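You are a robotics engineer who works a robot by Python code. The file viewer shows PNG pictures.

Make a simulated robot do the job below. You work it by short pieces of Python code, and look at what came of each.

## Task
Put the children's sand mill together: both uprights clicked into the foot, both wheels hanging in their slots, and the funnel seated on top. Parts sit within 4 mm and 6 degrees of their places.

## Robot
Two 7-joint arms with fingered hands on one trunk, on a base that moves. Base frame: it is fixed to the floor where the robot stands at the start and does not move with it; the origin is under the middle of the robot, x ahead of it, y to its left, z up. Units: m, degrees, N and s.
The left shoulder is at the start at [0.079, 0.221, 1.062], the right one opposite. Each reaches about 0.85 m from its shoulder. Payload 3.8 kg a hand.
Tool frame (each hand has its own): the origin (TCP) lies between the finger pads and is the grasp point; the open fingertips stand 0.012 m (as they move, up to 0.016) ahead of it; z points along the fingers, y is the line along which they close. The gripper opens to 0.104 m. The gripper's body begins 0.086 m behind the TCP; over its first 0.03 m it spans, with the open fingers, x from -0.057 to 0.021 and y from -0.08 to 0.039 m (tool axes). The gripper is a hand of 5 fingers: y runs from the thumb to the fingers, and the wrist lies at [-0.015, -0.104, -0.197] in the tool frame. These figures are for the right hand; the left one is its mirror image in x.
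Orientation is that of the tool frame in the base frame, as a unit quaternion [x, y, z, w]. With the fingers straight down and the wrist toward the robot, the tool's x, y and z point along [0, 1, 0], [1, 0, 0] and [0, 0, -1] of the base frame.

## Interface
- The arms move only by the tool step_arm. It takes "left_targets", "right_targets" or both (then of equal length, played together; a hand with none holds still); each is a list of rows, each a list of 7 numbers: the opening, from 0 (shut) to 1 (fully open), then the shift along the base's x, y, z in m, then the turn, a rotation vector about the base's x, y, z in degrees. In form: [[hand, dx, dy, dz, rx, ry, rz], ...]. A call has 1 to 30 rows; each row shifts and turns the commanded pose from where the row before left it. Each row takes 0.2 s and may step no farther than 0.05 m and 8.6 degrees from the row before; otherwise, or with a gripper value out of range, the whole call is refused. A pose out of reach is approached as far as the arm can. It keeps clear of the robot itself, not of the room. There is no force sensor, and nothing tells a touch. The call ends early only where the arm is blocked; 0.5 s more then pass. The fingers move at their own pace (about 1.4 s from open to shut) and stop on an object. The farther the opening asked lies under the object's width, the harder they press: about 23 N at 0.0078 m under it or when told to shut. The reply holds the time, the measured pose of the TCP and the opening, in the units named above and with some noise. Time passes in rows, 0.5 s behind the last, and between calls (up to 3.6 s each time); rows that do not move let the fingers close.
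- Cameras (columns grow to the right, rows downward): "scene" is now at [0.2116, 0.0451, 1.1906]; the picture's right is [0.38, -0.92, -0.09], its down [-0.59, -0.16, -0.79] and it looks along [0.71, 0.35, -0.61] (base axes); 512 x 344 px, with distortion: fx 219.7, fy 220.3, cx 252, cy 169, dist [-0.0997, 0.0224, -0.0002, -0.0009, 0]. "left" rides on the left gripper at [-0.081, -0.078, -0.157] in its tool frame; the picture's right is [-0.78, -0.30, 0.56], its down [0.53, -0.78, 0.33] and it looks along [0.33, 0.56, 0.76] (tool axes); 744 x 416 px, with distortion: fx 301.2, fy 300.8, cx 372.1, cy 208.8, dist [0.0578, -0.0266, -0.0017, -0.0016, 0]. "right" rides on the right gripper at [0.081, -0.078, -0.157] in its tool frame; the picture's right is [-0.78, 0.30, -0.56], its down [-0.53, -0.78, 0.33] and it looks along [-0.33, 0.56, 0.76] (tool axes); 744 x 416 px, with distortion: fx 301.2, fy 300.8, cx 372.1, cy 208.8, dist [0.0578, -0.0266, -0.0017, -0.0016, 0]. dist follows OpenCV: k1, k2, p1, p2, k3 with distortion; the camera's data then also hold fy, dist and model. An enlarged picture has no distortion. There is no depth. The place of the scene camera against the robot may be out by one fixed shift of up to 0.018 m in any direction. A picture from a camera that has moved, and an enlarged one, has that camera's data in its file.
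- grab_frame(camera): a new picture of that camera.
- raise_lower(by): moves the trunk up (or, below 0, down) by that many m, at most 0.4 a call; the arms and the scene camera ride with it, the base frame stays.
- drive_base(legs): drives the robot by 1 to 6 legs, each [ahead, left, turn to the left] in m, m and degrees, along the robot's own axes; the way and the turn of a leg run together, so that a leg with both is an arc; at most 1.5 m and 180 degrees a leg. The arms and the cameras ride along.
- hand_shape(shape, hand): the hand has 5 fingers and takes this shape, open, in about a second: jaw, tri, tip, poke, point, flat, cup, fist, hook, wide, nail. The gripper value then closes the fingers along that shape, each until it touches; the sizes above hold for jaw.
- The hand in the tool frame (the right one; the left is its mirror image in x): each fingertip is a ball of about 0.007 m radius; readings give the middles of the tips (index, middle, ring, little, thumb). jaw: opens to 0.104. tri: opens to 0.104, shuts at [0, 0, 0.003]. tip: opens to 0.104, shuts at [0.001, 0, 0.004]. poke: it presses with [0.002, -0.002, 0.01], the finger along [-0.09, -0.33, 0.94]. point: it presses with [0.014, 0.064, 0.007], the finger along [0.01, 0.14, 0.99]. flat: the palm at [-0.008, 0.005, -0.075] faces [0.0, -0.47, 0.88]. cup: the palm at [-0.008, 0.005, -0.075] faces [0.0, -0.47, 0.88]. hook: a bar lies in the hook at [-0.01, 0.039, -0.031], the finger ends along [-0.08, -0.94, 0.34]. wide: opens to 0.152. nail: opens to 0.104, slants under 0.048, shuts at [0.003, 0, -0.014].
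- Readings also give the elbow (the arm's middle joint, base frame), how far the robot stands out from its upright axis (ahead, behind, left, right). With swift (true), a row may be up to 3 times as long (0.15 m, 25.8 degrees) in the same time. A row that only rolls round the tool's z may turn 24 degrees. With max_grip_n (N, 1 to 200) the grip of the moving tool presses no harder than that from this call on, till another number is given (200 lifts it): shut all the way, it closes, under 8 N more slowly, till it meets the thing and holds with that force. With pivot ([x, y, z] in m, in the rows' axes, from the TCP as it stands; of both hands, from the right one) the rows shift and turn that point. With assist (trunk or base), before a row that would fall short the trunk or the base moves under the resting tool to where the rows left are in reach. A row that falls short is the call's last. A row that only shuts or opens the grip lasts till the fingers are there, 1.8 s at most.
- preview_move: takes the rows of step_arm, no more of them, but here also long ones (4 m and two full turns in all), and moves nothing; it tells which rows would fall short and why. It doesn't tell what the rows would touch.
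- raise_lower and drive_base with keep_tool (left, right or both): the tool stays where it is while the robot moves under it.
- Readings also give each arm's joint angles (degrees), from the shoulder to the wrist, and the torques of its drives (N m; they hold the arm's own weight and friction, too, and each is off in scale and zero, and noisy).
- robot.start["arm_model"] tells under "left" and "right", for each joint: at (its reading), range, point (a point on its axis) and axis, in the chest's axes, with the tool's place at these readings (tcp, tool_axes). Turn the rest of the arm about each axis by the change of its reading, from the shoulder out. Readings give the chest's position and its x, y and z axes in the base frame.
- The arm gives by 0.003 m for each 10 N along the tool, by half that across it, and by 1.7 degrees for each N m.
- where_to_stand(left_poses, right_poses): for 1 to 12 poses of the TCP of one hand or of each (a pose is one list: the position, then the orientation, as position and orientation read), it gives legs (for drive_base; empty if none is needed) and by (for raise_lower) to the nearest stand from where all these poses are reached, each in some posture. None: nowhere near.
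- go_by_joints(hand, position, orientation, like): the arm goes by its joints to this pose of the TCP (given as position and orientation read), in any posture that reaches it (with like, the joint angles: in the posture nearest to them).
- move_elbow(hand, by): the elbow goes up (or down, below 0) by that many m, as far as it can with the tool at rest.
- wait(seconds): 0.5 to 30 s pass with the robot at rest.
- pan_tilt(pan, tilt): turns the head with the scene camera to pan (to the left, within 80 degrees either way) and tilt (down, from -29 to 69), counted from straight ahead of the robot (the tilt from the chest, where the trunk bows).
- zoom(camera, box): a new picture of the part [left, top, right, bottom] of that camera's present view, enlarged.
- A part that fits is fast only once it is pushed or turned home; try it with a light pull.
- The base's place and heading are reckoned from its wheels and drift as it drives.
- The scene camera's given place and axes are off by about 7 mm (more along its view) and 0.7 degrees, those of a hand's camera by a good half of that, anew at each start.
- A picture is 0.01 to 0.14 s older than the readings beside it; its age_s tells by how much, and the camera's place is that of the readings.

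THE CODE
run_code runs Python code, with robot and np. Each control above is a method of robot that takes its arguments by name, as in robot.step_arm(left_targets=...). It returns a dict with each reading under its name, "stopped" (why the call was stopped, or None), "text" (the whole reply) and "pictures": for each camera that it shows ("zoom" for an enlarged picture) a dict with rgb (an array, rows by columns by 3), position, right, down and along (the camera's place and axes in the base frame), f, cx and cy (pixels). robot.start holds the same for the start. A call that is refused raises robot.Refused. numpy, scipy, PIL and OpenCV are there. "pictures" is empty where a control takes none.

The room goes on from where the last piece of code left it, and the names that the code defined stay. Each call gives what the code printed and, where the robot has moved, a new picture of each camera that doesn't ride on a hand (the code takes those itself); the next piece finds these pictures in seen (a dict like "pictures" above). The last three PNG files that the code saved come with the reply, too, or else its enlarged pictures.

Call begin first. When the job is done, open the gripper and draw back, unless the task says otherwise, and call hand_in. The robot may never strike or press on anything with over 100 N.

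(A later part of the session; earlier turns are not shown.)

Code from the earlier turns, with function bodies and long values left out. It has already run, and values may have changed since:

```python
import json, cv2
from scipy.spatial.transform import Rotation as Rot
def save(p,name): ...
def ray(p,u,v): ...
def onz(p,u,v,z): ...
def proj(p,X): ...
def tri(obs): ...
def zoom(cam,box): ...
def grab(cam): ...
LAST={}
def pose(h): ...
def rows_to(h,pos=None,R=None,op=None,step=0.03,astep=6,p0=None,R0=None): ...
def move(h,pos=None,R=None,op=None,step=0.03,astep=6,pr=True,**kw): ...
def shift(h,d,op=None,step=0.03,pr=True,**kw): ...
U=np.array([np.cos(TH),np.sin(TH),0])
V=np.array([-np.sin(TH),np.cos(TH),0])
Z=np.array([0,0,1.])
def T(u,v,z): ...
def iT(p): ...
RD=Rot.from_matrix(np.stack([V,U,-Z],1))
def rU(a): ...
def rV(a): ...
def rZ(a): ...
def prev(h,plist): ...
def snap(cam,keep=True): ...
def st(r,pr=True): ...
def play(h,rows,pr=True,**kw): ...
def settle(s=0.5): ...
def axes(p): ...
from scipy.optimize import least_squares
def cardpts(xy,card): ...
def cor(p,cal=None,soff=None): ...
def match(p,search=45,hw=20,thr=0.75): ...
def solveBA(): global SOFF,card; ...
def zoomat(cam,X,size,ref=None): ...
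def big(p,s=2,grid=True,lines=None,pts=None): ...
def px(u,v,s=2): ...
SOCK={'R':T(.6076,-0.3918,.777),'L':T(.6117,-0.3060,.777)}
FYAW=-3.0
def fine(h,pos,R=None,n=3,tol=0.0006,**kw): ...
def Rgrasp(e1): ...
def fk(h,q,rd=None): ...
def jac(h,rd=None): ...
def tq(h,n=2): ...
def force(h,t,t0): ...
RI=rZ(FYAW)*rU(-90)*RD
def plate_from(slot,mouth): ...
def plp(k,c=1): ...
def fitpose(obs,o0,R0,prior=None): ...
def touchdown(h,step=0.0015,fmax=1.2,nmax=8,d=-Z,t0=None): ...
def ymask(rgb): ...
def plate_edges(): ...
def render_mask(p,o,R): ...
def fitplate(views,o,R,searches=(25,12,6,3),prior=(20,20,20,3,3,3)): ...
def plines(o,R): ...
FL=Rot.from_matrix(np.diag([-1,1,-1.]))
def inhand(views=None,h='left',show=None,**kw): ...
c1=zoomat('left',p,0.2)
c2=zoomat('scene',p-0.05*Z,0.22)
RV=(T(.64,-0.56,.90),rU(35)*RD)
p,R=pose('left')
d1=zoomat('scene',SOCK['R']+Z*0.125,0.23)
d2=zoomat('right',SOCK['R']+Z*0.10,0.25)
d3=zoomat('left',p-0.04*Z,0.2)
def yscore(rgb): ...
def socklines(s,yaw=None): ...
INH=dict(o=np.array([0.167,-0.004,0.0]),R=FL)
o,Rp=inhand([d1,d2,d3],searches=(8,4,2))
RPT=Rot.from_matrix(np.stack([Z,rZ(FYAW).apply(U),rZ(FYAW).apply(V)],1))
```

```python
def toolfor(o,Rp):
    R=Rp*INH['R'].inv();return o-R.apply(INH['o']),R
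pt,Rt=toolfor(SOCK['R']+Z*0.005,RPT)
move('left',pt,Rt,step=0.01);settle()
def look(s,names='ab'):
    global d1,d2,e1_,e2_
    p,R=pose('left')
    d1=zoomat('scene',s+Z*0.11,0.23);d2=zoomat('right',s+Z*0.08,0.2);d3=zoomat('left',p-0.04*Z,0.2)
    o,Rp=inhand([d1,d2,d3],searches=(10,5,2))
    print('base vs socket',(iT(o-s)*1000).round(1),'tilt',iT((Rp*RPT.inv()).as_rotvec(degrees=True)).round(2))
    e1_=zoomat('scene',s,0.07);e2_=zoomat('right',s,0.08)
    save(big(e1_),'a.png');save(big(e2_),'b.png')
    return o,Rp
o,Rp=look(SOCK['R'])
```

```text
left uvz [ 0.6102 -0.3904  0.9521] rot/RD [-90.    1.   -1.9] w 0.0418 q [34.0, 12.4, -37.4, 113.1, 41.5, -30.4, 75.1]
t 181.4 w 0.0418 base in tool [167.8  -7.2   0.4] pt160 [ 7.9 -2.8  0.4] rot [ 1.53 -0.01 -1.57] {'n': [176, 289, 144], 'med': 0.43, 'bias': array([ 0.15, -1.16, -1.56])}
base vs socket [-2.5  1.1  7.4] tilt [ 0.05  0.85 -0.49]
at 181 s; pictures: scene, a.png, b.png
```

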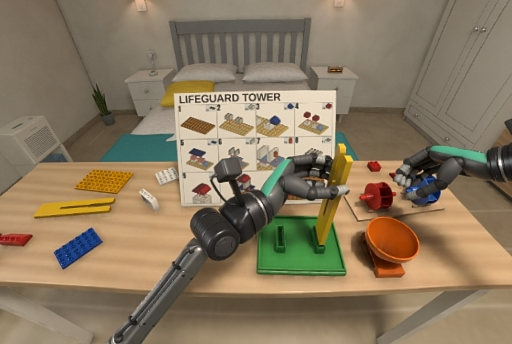

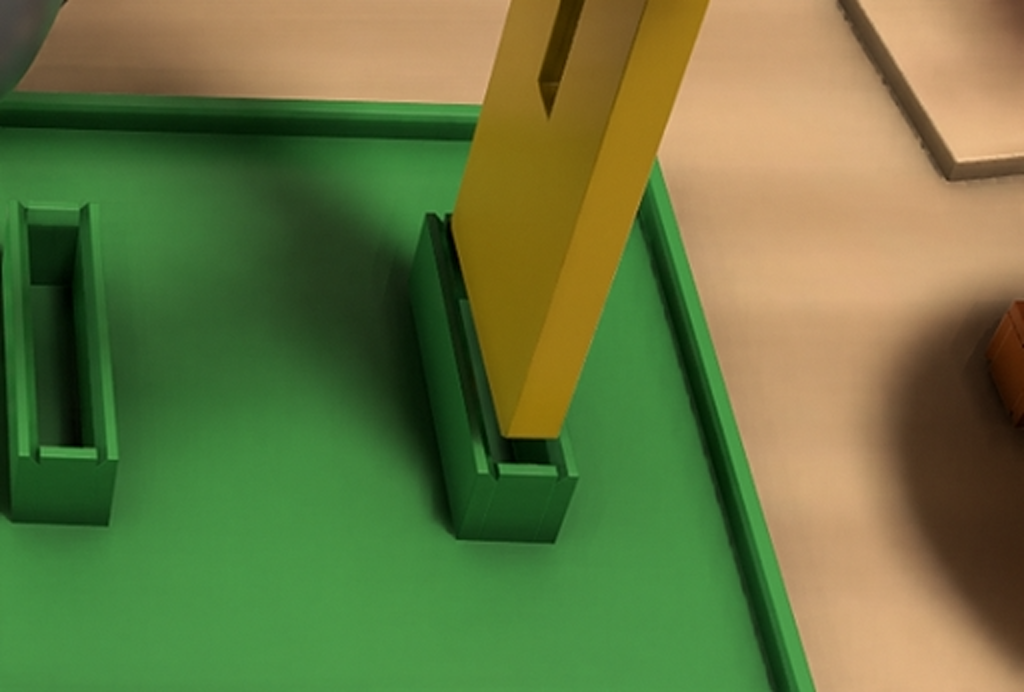

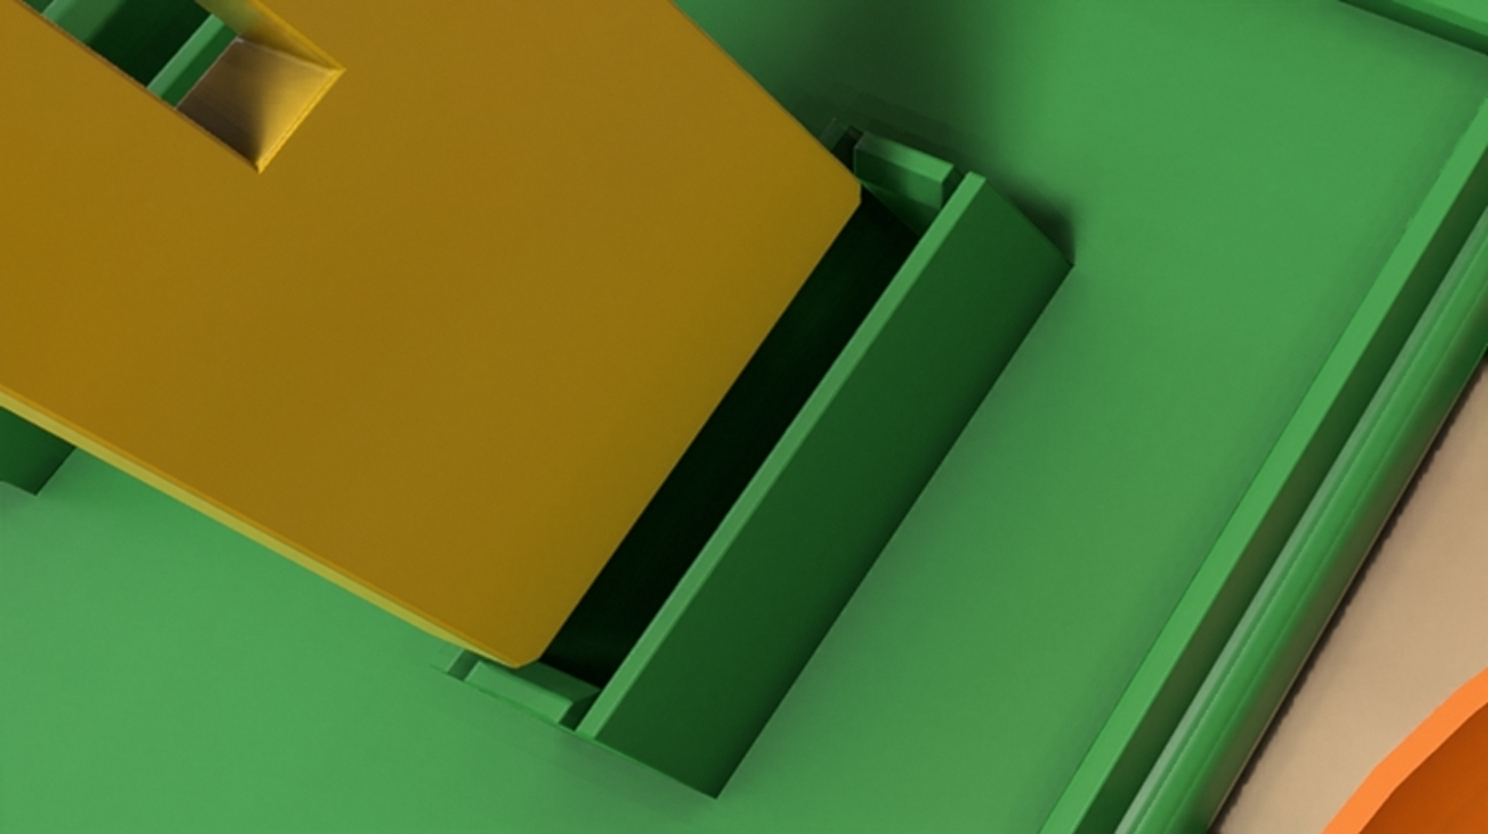

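```python
def sockc(s,k):
    Rr=rZ(FYAW);return s+Rr.apply(U)*.0293*(1 if k[0]=='F' else -1)+Rr.apply(V)*.0093*(1 if k[1]=='L' else -1)
def anchor(p,XU):
    X=np.array([x for x,uv in XU]);uv=np.array([uv for x,uv in XU])
    def res(d):
        q=dict(p);q['position']=p['position']+d;return np.r_[(proj(q,X)-uv).ravel(),d*700]
    s=least_squares(res,np.zeros(3),x_scale=.001);q=dict(p);q['position']=p['position']+s.x
    print('anchor',(iT(s.x)*1000).round(1),s.fun[:-3].round(1));return q
def rel(s,so1,so2,pl1,pl2,o,Rp):
    q1=anchor(e1_,[(sockc(s,k),px(*v)) for k,v in so1.items()]);q2=anchor(e2_,[(sockc(s,k),px(*v)) for k,v in so2.items()])
    obs=[(q1,plp(*k),px(*v)) for k,v in pl1.items()]+[(q2,plp(*k),px(*v)) for k,v in pl2.items()]
    o2,R2,e=fitpose(obs,o,Rp,prior=[0,0,0,200,200,200])
    print(e);print('base vs socket',(iT(o2-s)*1000).round(1),'tilt',iT((R2*RPT.inv()).as_rotvec(degrees=True)).round(2));return o2,R2
o2,R2=rel(SOCK['R'],{'FL':(427,213),'NL':(477,473),'NR':(577,477)},{'FR':(984,178),'NR':(590,737),'NL':(432,664),'FL':(835,120)},
 {('baseN',1):(502,437),('baseN',-1):(557,439),('baseF',1):(451,228),('slotN',1):(549,117)},{('baseF',-1):(861,184),('baseF2',-1):(860,203),('baseN2',-1):(540,658),('baseN',-1):(520,667),('slotF',-1):(344,70),('slotN',-1):(260,171)},o,Rp)
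```

```text
anchor [0.  0.3 0.1] [-1.1  0.3  0.3 -0.   0.6 -0.2]
anchor [-0.  -1.4 -0.3] [ 0.  -0.1  1.7  0.  -0.8  0.5 -0.9 -0.4]
[-0.3  1.  -0.6  0.8 -0.3 -5.3 -0.7  1.4  2.5  0.3  1.4  0.4 -1.4  0.  -1.3  1.2 -0.6  0.8  0.5 -1.5  0.   0.  -0.   1.4  0.2  3.7]
base vs socket [-2.1  1.3  6.4] tilt [0.4  0.66 0.59]
at 181 s; pictures: none, as the robot has not moved
```

```python
shift('left',T(0.0021,-0.0012,-0.002),pr=False);t0=tq('left',3)
print(iT(pose('left')[0]))
hit=touchdown('left',step=0.003,fmax=3,nmax=9,t0=t0)
o,Rp=look(SOCK['R'])
```

```text
[ 0.6108 -0.3889  0.9501]
    [ 0.612  -0.39    0.9491] [-0.7  1.  -0. ]
    [ 0.6118 -0.39    0.9464] [-0.3  0.5 -0.2]
    [ 0.6121 -0.3898  0.9439] [-0.3  0.1  0. ]
    [ 0.6114 -0.3909  0.9411] [ 1.  -0.7  3.1]
t 187.9 w 0.0409 base in tool [169.   -7.2   1.4] pt160 [ 9.  -3.3  2.9] rot [-0.28  0.56 -1.4 ] {'n': [187, 214, 161], 'med': 0.25, 'bias': array([-0.83, -1.36, -1.37])}
base vs socket [-0.9 -0.1 -5. ] tilt [0.66 0.5  1.32]
at 188 s; pictures: scene, a.png, b.png
```

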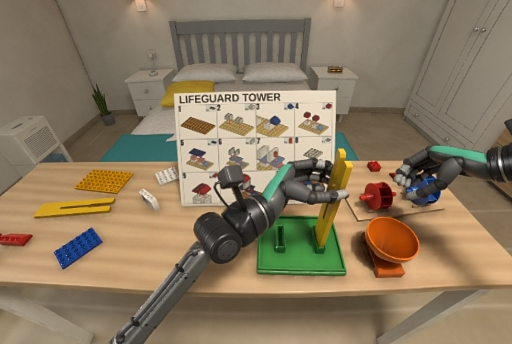

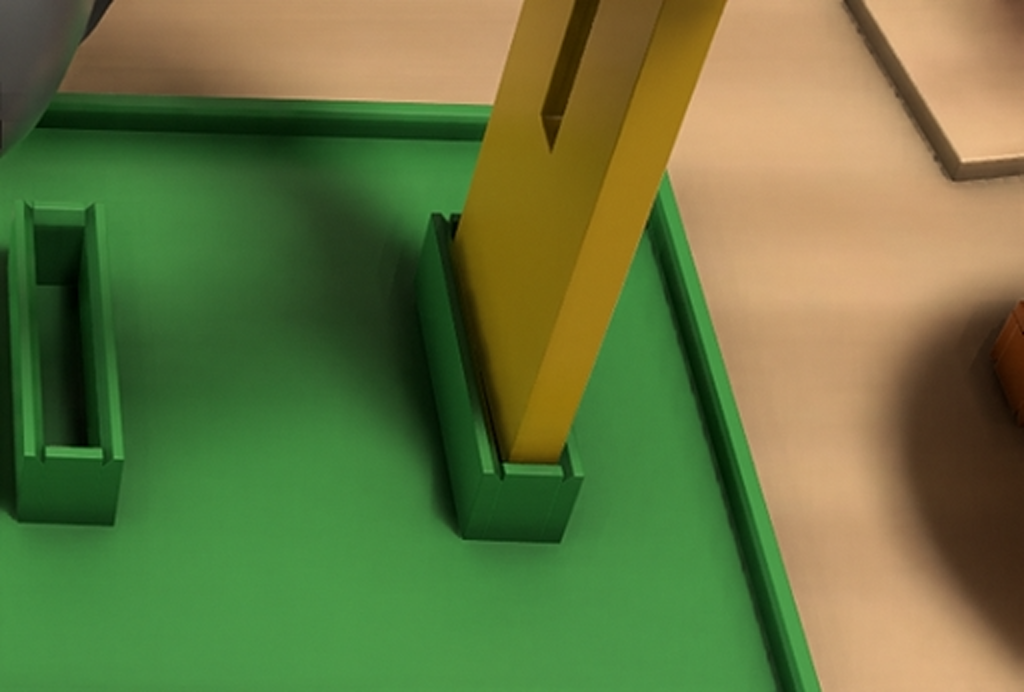

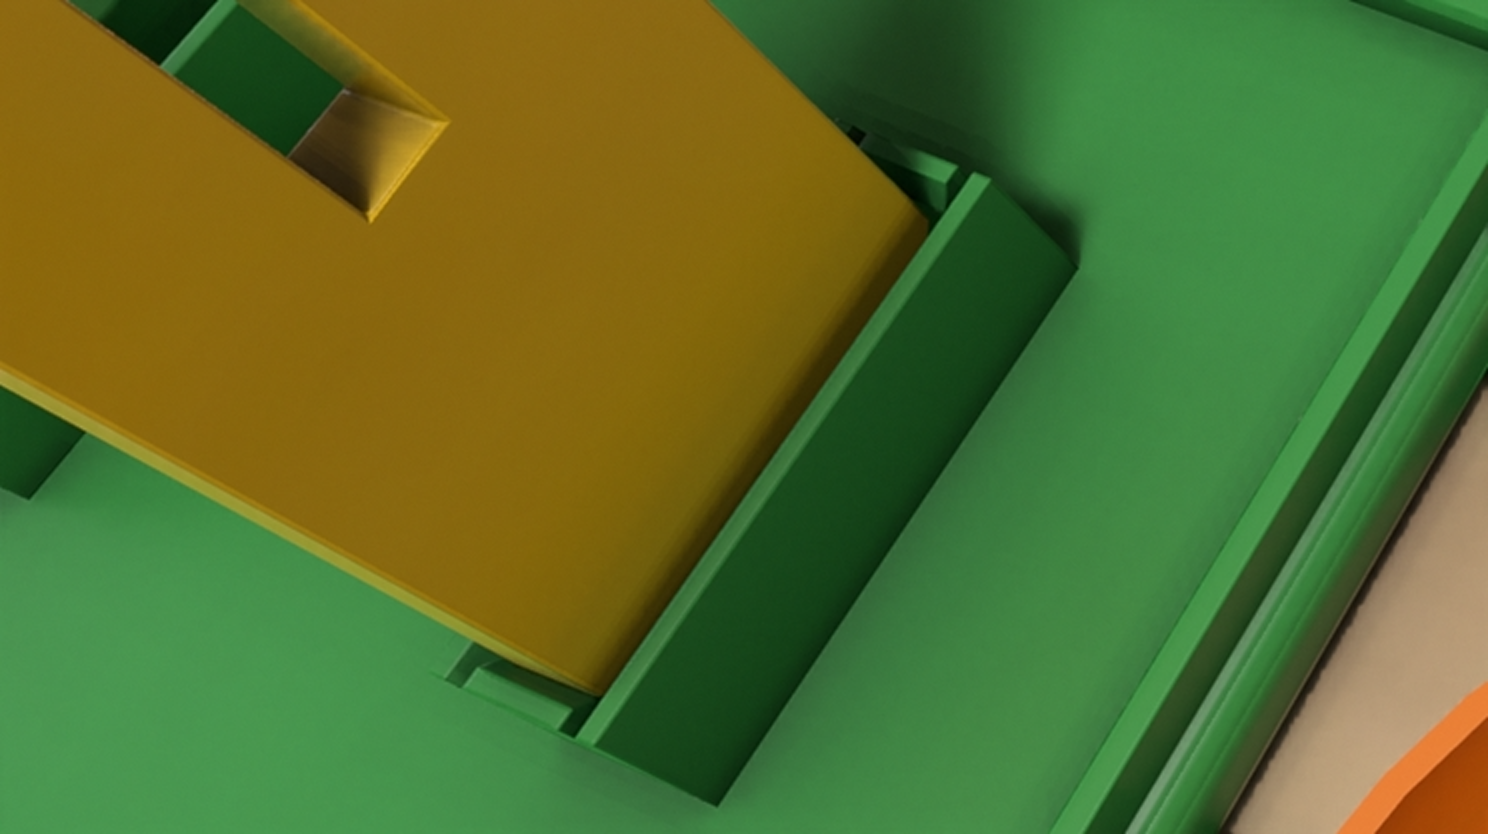

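```python
def insert(h,t0,step=0.002,fmax=10,nmax=10,gain=0.0002):
    F=force(h,LAST[h+'_joint torques'],t0)
    for i in range(nmax):
        lat=np.clip(F[:2]*gain,-0.0007,0.0007)
        shift(h,T(lat[0],lat[1],-step),pr=False);t=tq(h,1);F=force(h,t,t0)
        print('   ',iT(pose(h)[0]),F.round(1),LAST[h+'_gripper_width'])
        if F[2]>fmax: return True
    return False
insert('left',t0,nmax=9)
o,Rp=look(SOCK['R'])
```

```text
[ 0.6112 -0.391   0.9374] [ 0.1 -0.3  1. ] 0.0408
    [ 0.6104 -0.3922  0.9354] [ 0.3 -0.5  1.3] 0.0408
    [ 0.6112 -0.391   0.9342] [ 0.7 -1.   1.5] 0.0408
    [ 0.612  -0.3921  0.9311] [ 0.5 -0.4  1.2] 0.0408
    [ 0.6117 -0.3921  0.9295] [ 0.1 -0.1  1.2] 0.0408
    [ 0.6114 -0.3904  0.9291] [ 0.2 -0.3  1.3] 0.0408
    [ 0.6119 -0.3933  0.9271] [ 0.8 -1.4  1.4] 0.0408
    [ 0.6119 -0.3921  0.9229] [ 0.2 -0.4  0.5] 0.0414
    [ 0.6127 -0.3917  0.9216] [-0.8 -0.7  3.3] 0.0414
t 197.4 w 0.0414 base in tool [166.4  -7.5   1.5] pt160 [ 6.5 -3.1  1.5] rot [-0.06 -0.02 -1.56] {'n': [132, 246, 120], 'med': 0.32, 'bias': array([-0.7 , -1.2 , -1.27])}
base vs socket [  0.2  -0.7 -21.9] tilt [0.2  0.65 1.  ]
at 197 s; pictures: scene, a.png, b.png
```

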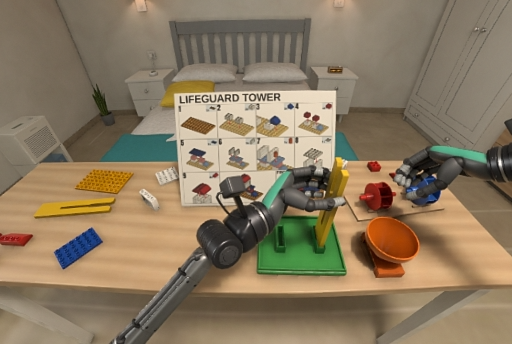

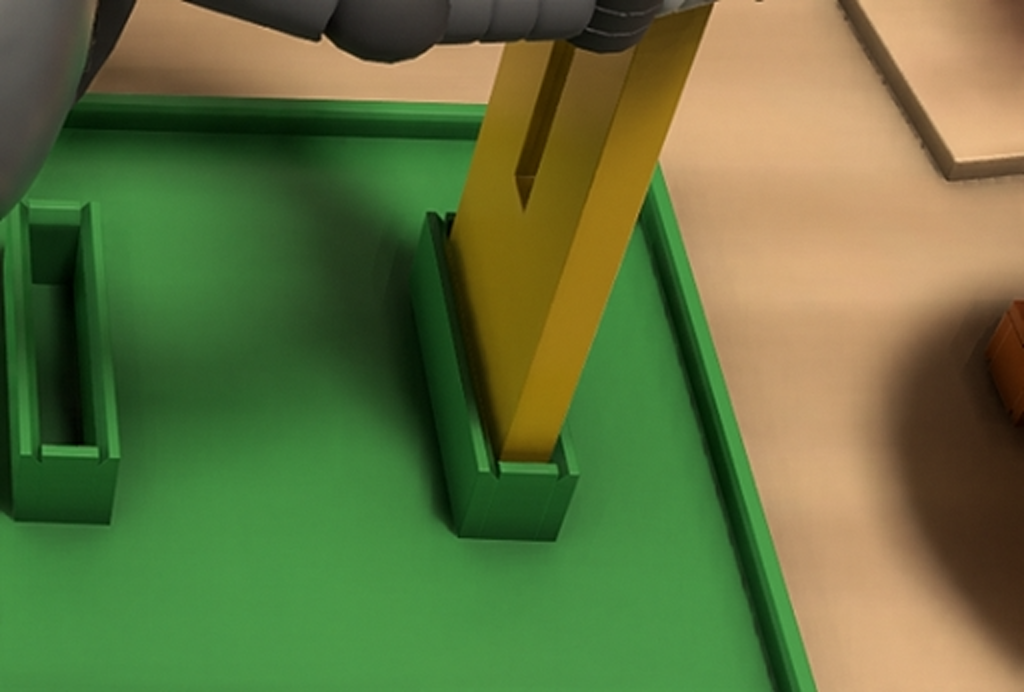

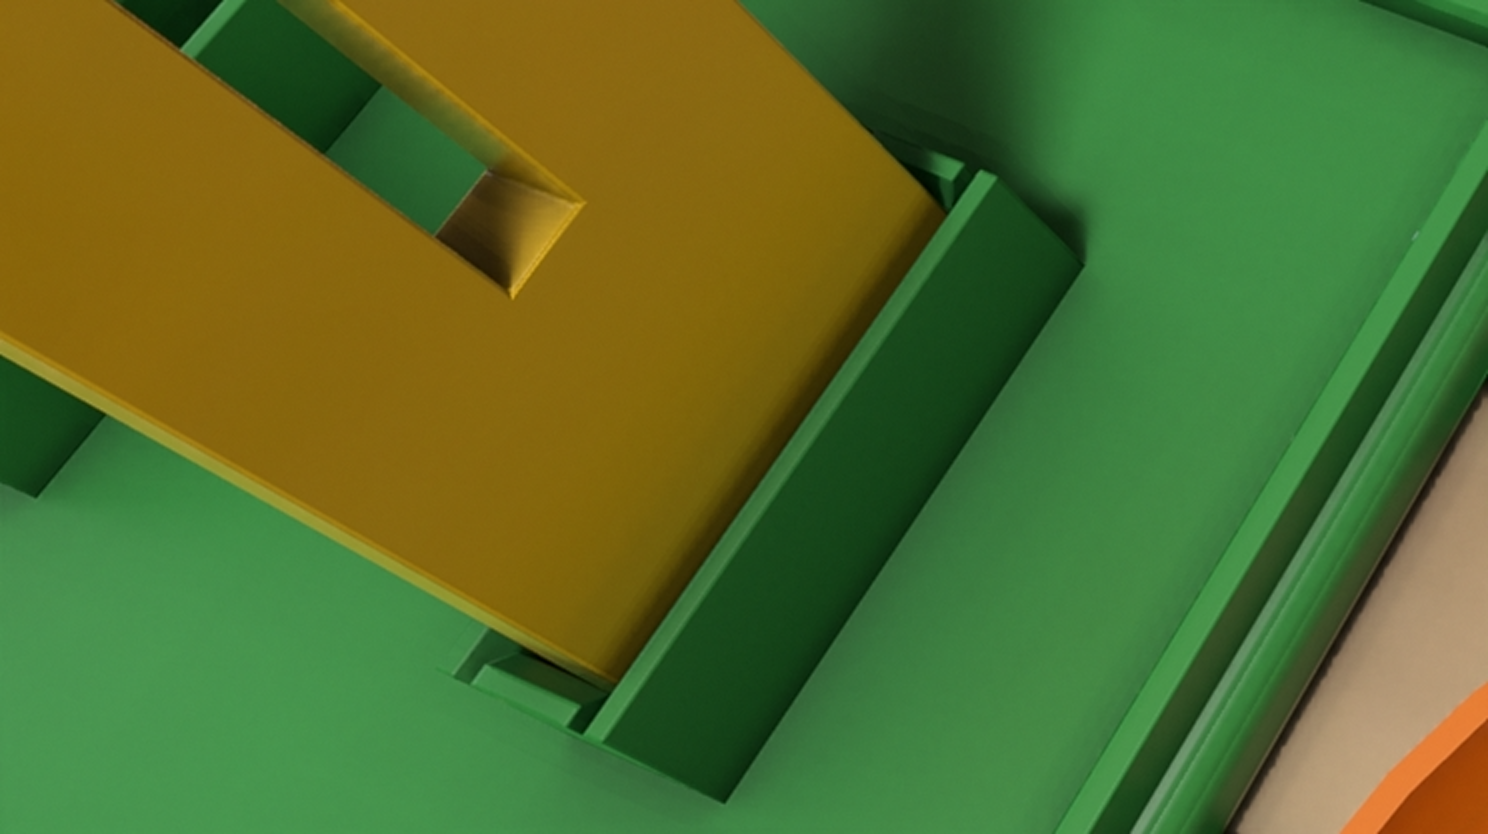

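```python
def track_setup(X,Xref,size=0.08,cam='right',at=None):
    global TRK
    ref=snap(cam,False);p=cor(ref);at=(np.array(X)+Xref)/2 if at is None else at
    u,v=proj(p,at)[0];Hh,Ww=p['rgb'].shape[:2]
    q=proj(p,[at+size/2*p['down'],at-size/2*p['down']]);h=max(np.linalg.norm(q[0]-q[1])/2,Hh/12+.5);w=h*Ww/Hh
    u=np.clip(u,w,Ww-w);v=np.clip(v,h,Hh-h)
    box=[int(round(a)) for a in(u-w,v-h,u+w,v+h)];z=zoom(cam,box);z['cam']=cam;z=cor(z)
    TRK=dict(cam=cam,box=box,z=z,pts=[])
    for x in(X,Xref):
        a,b=np.round(proj(z,x)[0]).astype(int);TRK['pts'].append((a,b,z['rgb'][b-28:b+29,a-28:a+29].copy(),(proj(z,x+Z*0.001)-proj(z,x))[0]))
def track():
    im=zoom(TRK['cam'],TRK['box'])['rgb'];out=[]
    for a,b,t,dz in TRK['pts']:
        r=cv2.matchTemplate(im,t,cv2.TM_CCOEFF_NORMED);y0,x0=max(b-28-60,0),max(a-28-60,0);rr=r[y0:b+33,x0:a+33];_,mx,_,(j,k)=cv2.minMaxLoc(rr);j+=x0;k+=y0
        try:
            dj=0.5*(r[k,j-1]-r[k,j+1])/(r[k,j-1]-2*r[k,j]+r[k,j+1]);dk=0.5*(r[k-1,j]-r[k+1,j])/(r[k-1,j]-2*r[k,j]+r[k+1,j])
        except Exception: dj=dk=0
        out.append(np.array([j+dj+28-a,k+dk+28-b]))
    dz=TRK['pts'][0][3];d=out[0]-out[1]
    return 'dz %.2f side %.2f ref px %s'%(d@dz/(dz@dz),(d[0]*dz[1]-d[1]*dz[0])/(dz@dz),out[1].round(1))
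track_setup(o+Rp.apply([0.068,0,-0.003]),sockc(SOCK['R'],'NR'),size=0.09)
F=force('left',LAST['left_joint torques'],t0)
for i in range(6):
    lat=np.clip(F[:2]*0.0001,-0.0005,0.0005)
    shift('left',T(lat[0],lat[1],-0.0015),pr=False,max_grip_n=25);t=tq('left',1);F=force('left',t,t0)
    print(iT(pose('left')[0]),F.round(1),LAST['left_gripper_width'],track())
    if F[2]>14: break
o,Rp=look(SOCK['R'])
```

```text
[ 0.6132 -0.3913  0.9222] [-1.3 -1.1  5.2] 0.0403 dz 0.11 side 0.59 ref px [ 0.7 -1. ]
[ 0.6128 -0.3912  0.9218] [-0.1  0.3  7.9] 0.0403 dz 0.25 side 0.71 ref px [ 1.9 -0.3]
[ 0.6129 -0.3912  0.9217] [-0.7  0.2  8.5] 0.0403 dz 0.21 side 0.74 ref px [ 2.8 -1. ]
[ 0.6114 -0.3911  0.9212] [-0.  -0.2 11.3] 0.0403 dz 0.23 side 0.58 ref px [ 3.2 -1.1]
[ 0.6111 -0.391   0.9208] [ 2.1 -1.  13.3] 0.0402 dz 0.25 side 0.83 ref px [ 3.1 -0.7]
[ 0.6111 -0.391   0.9202] [ 1.1  0.7 14.7] 0.0402 dz 0.08 side 0.58 ref px [ 5.1 -1. ]
t 202.9 w 0.0402 base in tool [167.   -7.7   0. ] pt160 [ 7.1 -2.6  2.5] rot [-0.71  0.91 -1.82] {'n': [128, 231, 160], 'med': 0.36, 'bias': array([-1.56, -1.2 , -1.16])}
base vs socket [  0.5  -0.6 -24. ] tilt [0.38 0.18 1.86]
at 203 s; pictures: scene, a.png, b.png
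```

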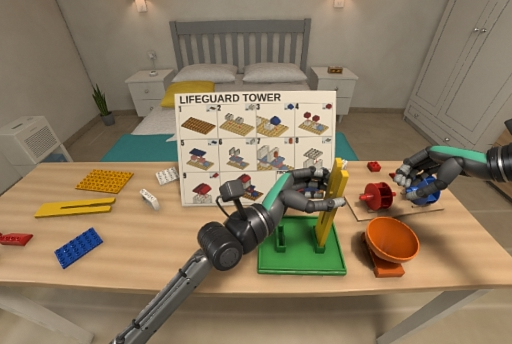

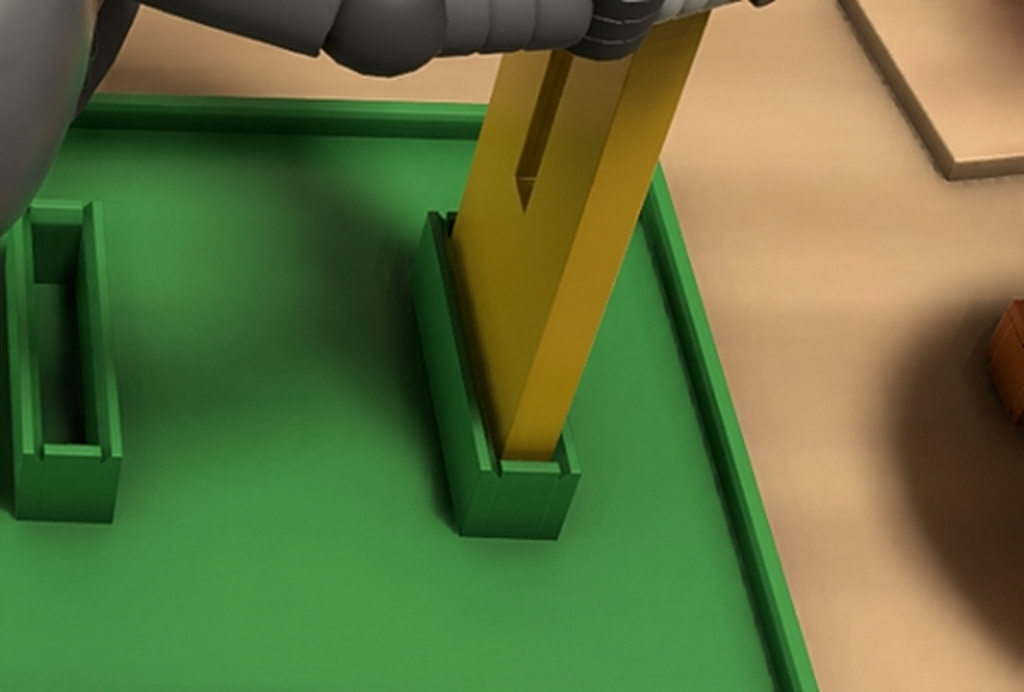

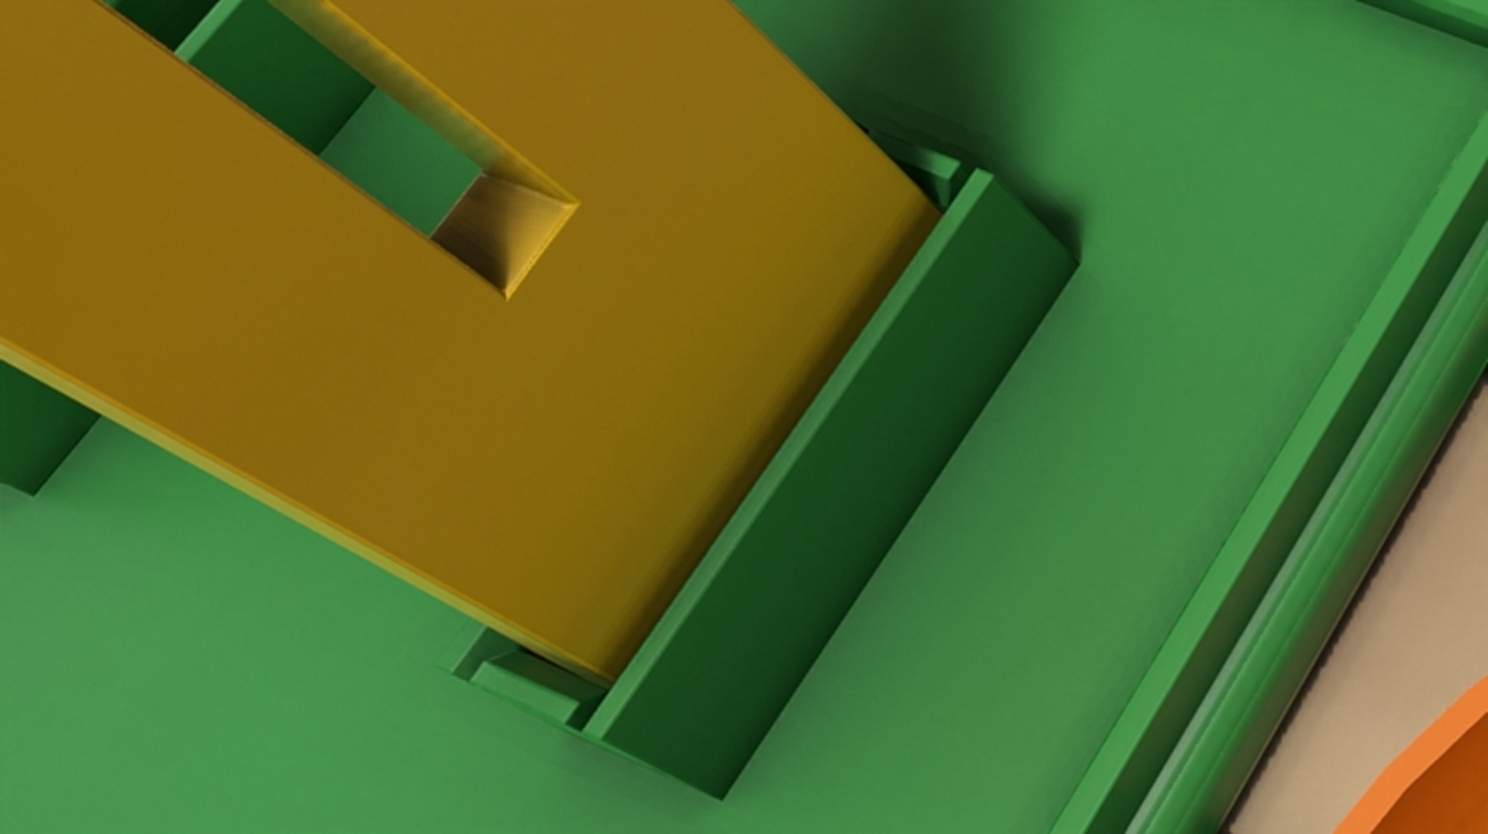

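```python
F=force('left',LAST['left_joint torques'],t0)
for i in range(10):
    lat=np.clip(F[:2]*0.0001,-0.0005,0.0005)
    shift('left',T(lat[0],lat[1],0.002 if F[2]>4 else 0.0012),pr=False);t=tq('left',1);F=force('left',t,t0)
    s_=track();print(iT(pose('left')[0]),F.round(1),LAST['left_gripper_width'],s_)
    if F[2]<-3 or float(s_.split()[1])>2 or pose('left')[0][2]>0.9275: break
o,Rp=look(SOCK['R'])
```

```text
[ 0.6107 -0.3907  0.9202] [ 1.3  0.8 12.2] 0.04 dz 0.30 side 0.88 ref px [3.4 0.1]
[ 0.611  -0.3909  0.9206] [-0.8  2.2  8.9] 0.04 dz 0.14 side 0.98 ref px [ 4.6 -0.4]
[ 0.6116 -0.3907  0.9227] [-0.8  3.3  5.5] 0.04 dz 0.24 side 1.05 ref px [3.6 0.9]
[ 0.6115 -0.3905  0.923 ] [-0.2  1.6  4. ] 0.04 dz 0.39 side 1.02 ref px [2.1 1. ]
[ 0.6113 -0.3912  0.9221] [0.  0.9 2.4] 0.04 dz 0.45 side 1.07 ref px [2.  1.4]
[ 0.6115 -0.3911  0.9223] [-2.1  1.   0.4] 0.0398 dz 0.51 side 0.81 ref px [1.3 1. ]
[ 0.612  -0.3923  0.9238] [ 0.7 -1.1 -3.7] 0.0393 dz 1.32 side 1.52 ref px [12.3 -3.6]
t 209.4 w 0.0393 base in tool [170.3  -2.5   1.6] pt160 [10.3 -1.3  0.6] rot [-0.35 -0.36 -0.45] {'n': [114, 269, 148], 'med': 0.33, 'bias': array([ 1.49, -0.97, -1.41])}
base vs socket [  3.3  -1.8 -23.5] tilt [-0.29 -0.05  1.38]
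at 209 s; pictures: scene, a.png, b.png
```

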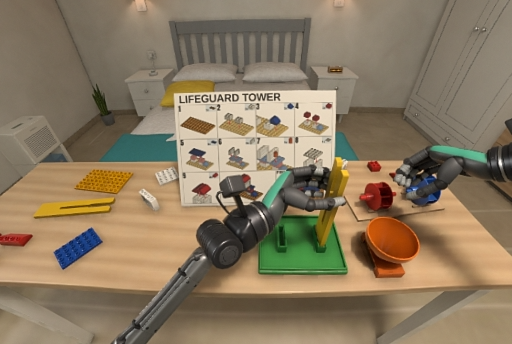

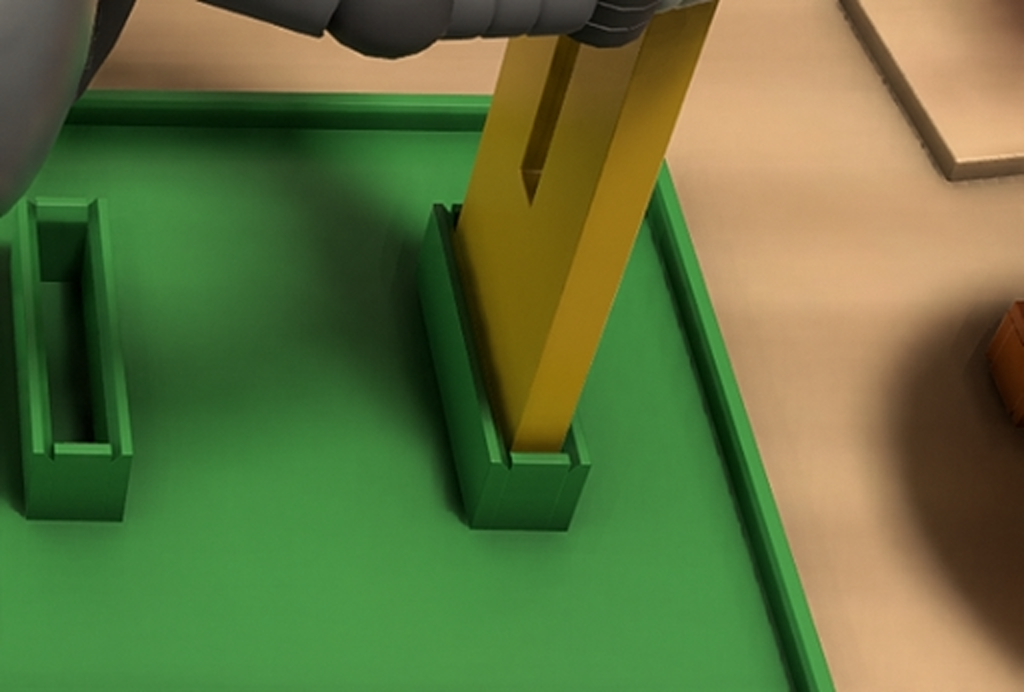

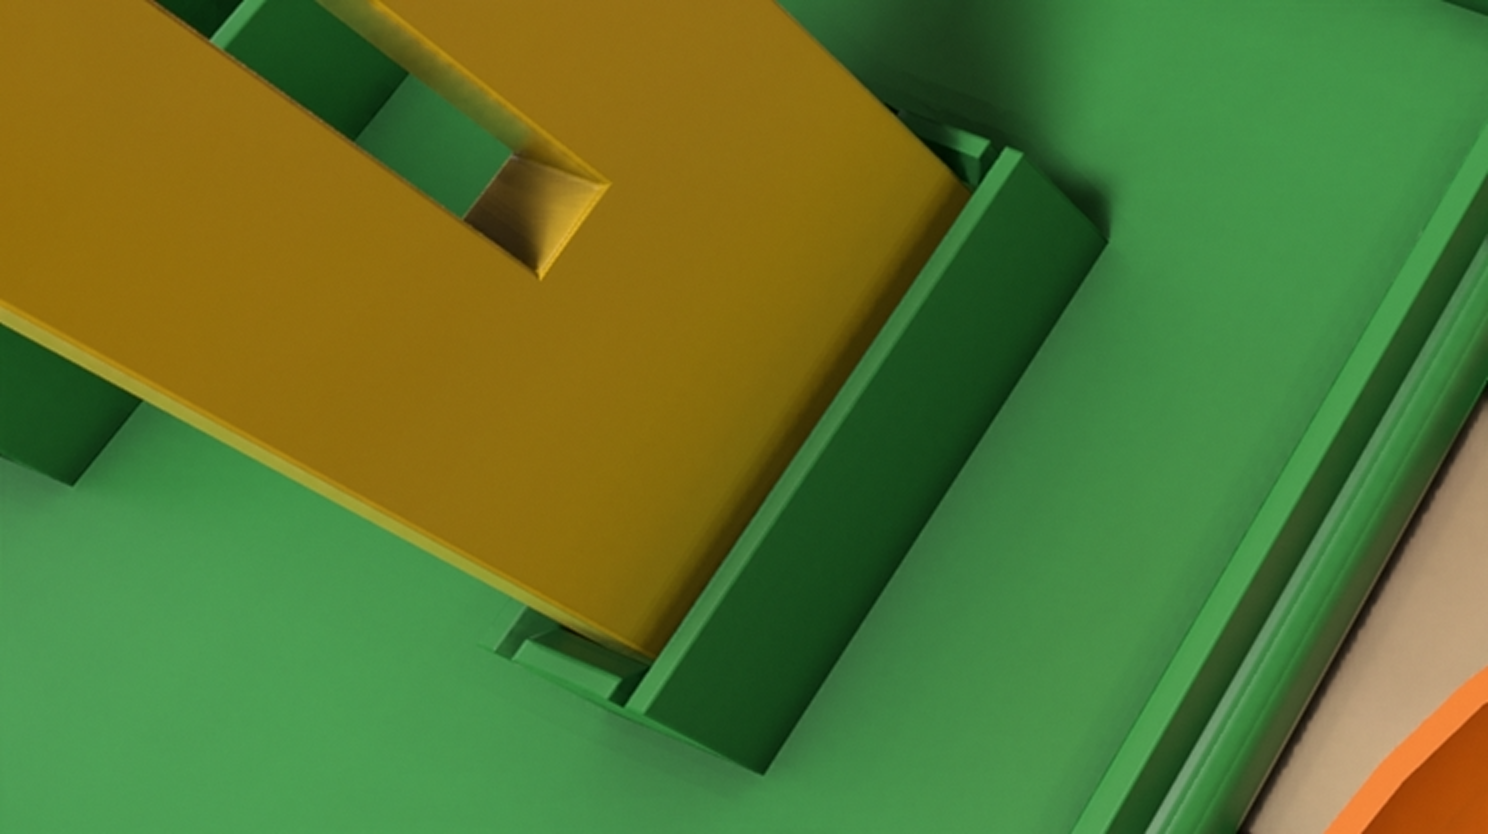

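```python
shift('left',[0,0,-0.0022],pr=False);t=tq('left',1);print(force('left',t,t0).round(1))
shift('left',[0,0,0],op=0.75,pr=False)
shift('left',V*0.07,step=0.015,pr=False)
move('left',T(.58,-0.15,.96),rU(-50)*RD,op=1.0)
move('left',T(.60,0.10,.96),rU(-10)*RD)
st(robot.pan_tilt(pan=30,tilt=28),False);settle()
```

```text
[ 1.7 -3.1  1.6]
  left uvz [ 0.5773 -0.152   0.9605] rot/RD [-50.   -0.2  -0.1] w 0.1038 q [40.9, 64.5, -19.1, 134.4, 72.3, -53.9, 71.3]
  !! pos err [-0.0009 -0.0032  0.0005]
  left uvz [0.599  0.1016 0.9591] rot/RD [-9.8  0.2 -0. ] w 0.1038 q [38.2, 100.0, -12.2, 117.6, 94.8, -59.1, 30.7]
at 219 s; pictures: scene
```

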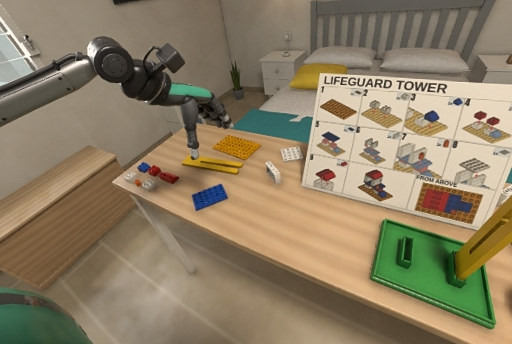

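```python
prev('left',[(T(.68,0.33,.92),rZ(10)*RD)])
move('left',T(.68,0.33,.92),rZ(10)*RD);settle()
a1=zoomat('left',T(.68,0.22,.745),0.26)
move('left',T(.62,0.42,.97),rZ(10)*RD);settle()
a3=zoomat('left',T(.68,0.22,.745),0.3)
a2=zoomat('scene',T(.66,0.22,.745),0.26)
save(big(a1),'a.png');save(big(a2),'b.png');save(big(a3),'c.png')
```

```text
every row is in reach
  left uvz [0.6798 0.3303 0.9219] rot/RD [-0.1  0.1 10.1] w 0.1038 q [59.2, 69.3, -17.2, 73.1, 66.2, -75.9, -0.5]
  left uvz [0.6211 0.4186 0.9674] rot/RD [-0.1 -0.1 10.1] w 0.1038 q [64.1, 74.7, -13.0, 61.2, 71.1, -81.2, -15.5]
  !! pos err [ 0.0017 -0.0005 -0.0026]
at 224 s; pictures: scene, a.png, b.png, c.png
```

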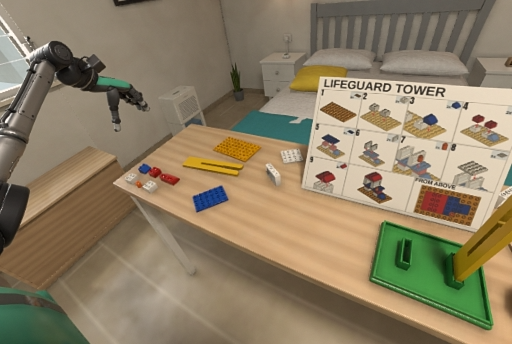

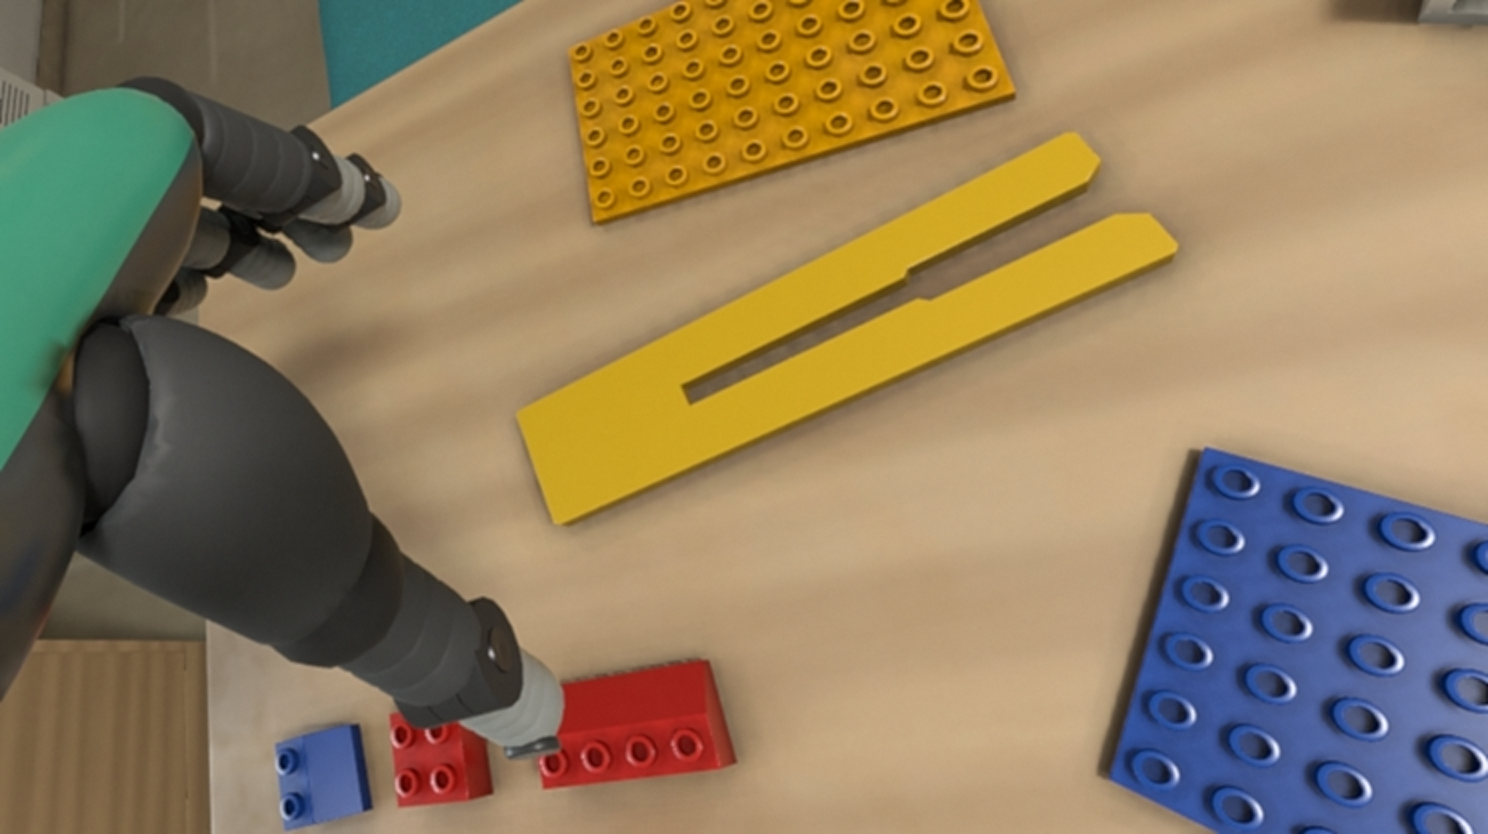

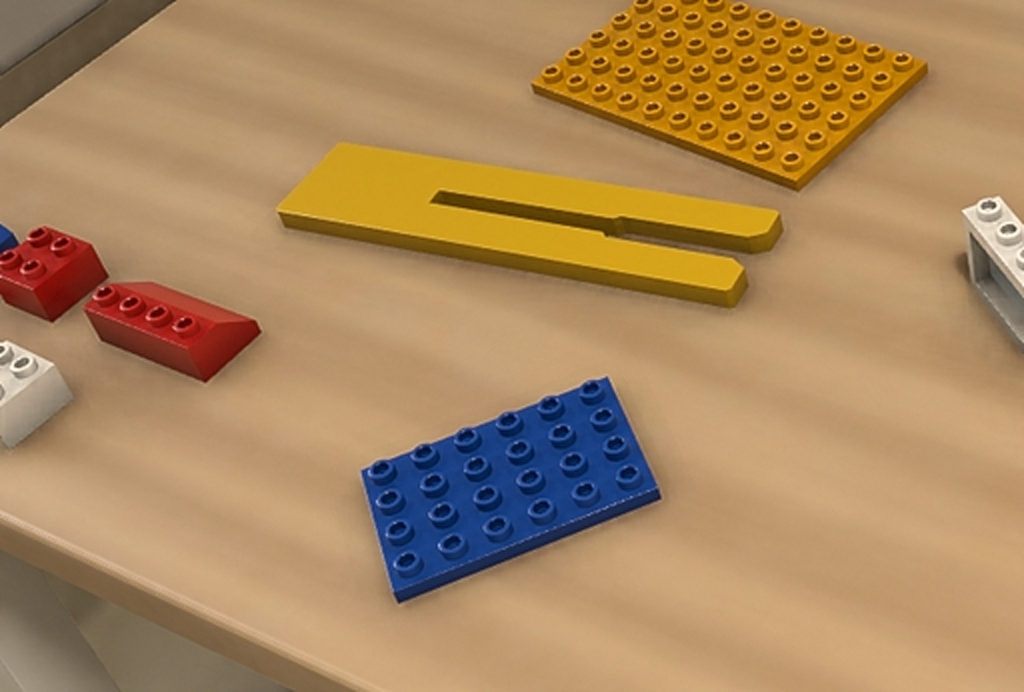

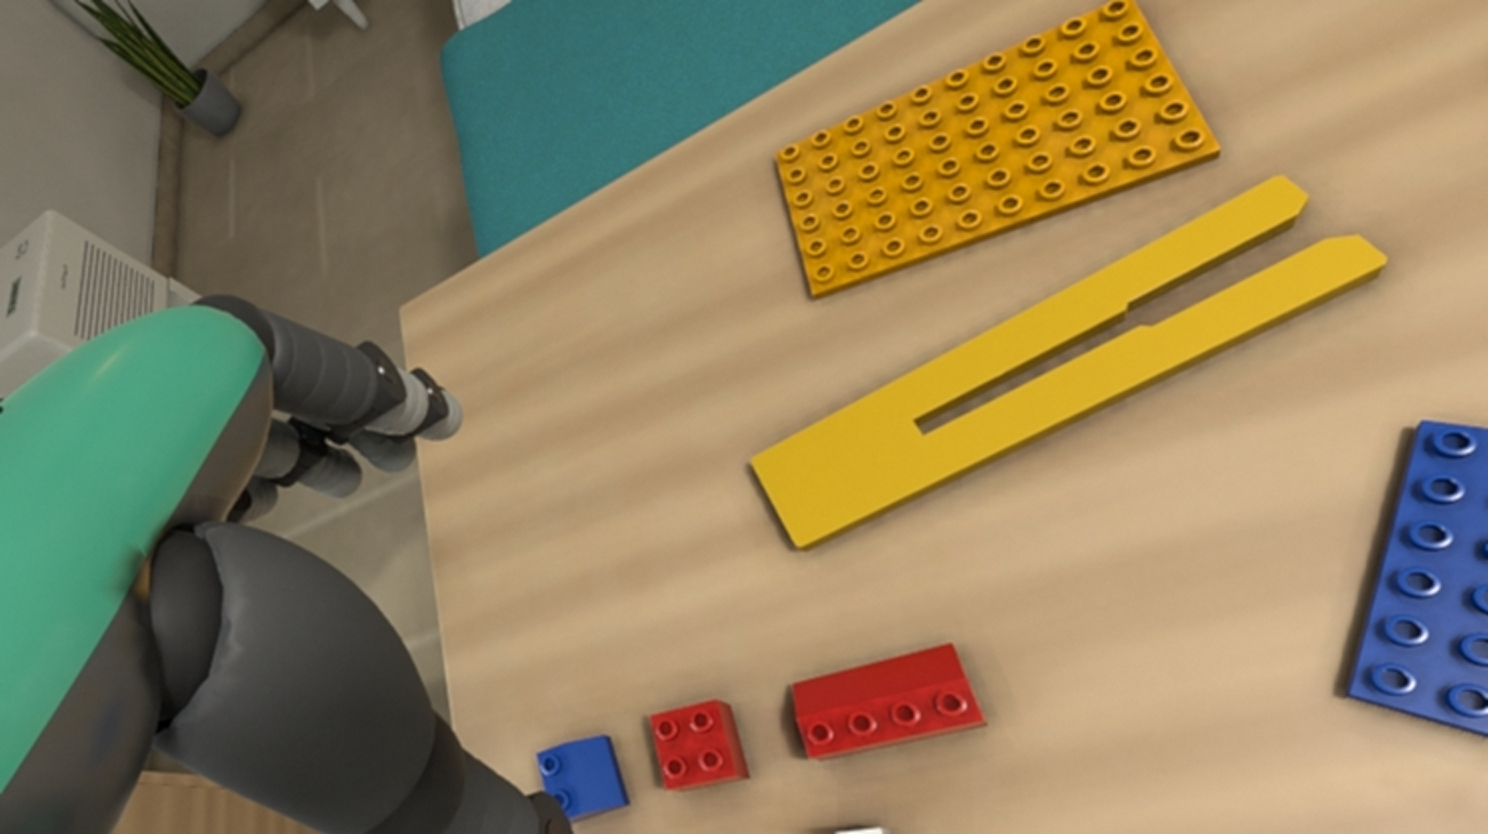

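```python
zt=0.7495
UP2=plate_from((onz(a1,*px(681,386),zt)+onz(a1,*px(689,405),zt))/2,(onz(a1,*px(1088,181),zt)+onz(a1,*px(1115,214),zt))/2)
o0=UP2['o']-Z*0.005;R0=Rot.from_matrix(np.stack([UP2['e1'],UP2['e2'],Z],1))
o,Rp,info=fitplate([a1,a2,a3],o0,R0,searches=(8,4,2));print(iT(o0),iT(o),iT(Rp.apply([1,0,0])),iT(Rp.apply([0,0,1])),info)
e1=Rp.apply([1,0,0]);e1[2]=0;e1/=np.linalg.norm(e1);UP2=dict(o=o,e1=e1,e2=np.cross(Z,e1))
def topmap(p,u0,u1,v0,v1,z,s=1500):
    uu,vv=np.meshgrid(np.arange(u1,u0,-1/s),np.arange(v1,v0,-1/s),indexing='ij')
    X=uu[...,None]*U+vv[...,None]*V+z*Z;uv=proj(p,X.reshape(-1,3)).reshape(*uu.shape,2).astype(np.float32)
    im=cv2.remap(p['rgb'],uv[...,0],uv[...,1],cv2.INTER_CUBIC)
    for u in np.arange(np.ceil(u0*20)/20,u1,0.05):
        y=int((u1-u)*s);cv2.line(im,(0,y),(im.shape[1],y),(255,255,255),1);cv2.putText(im,'%.2f'%u,(2,y-2),0,0.45,(0,0,0),1)
    for v in np.arange(np.ceil(v0*20)/20,v1,0.05):
        x=int((v1-v)*s);cv2.line(im,(x,0),(x,im.shape[0]),(255,255,255),1);cv2.putText(im,'%.2f'%v,(x+2,12),0,0.45,(0,0,0),1)
    return im
zs2=zoomat('scene',T(.66,0.08,.745),0.5)
save(topmap(zs2,0.47,0.9,-0.3,0.48,0.745),'a.png')
```

```text
[0.7089 0.3796 0.7445] [0.7094 0.3802 0.7456] [ 0.118  -0.993  -0.0028] [0.0253 0.0002 0.9997] {'n': [401, 275, 292], 'med': 0.12, 'bias': array([-1.16, -0.42,  0.09])}
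at 224 s; pictures: a.png
```

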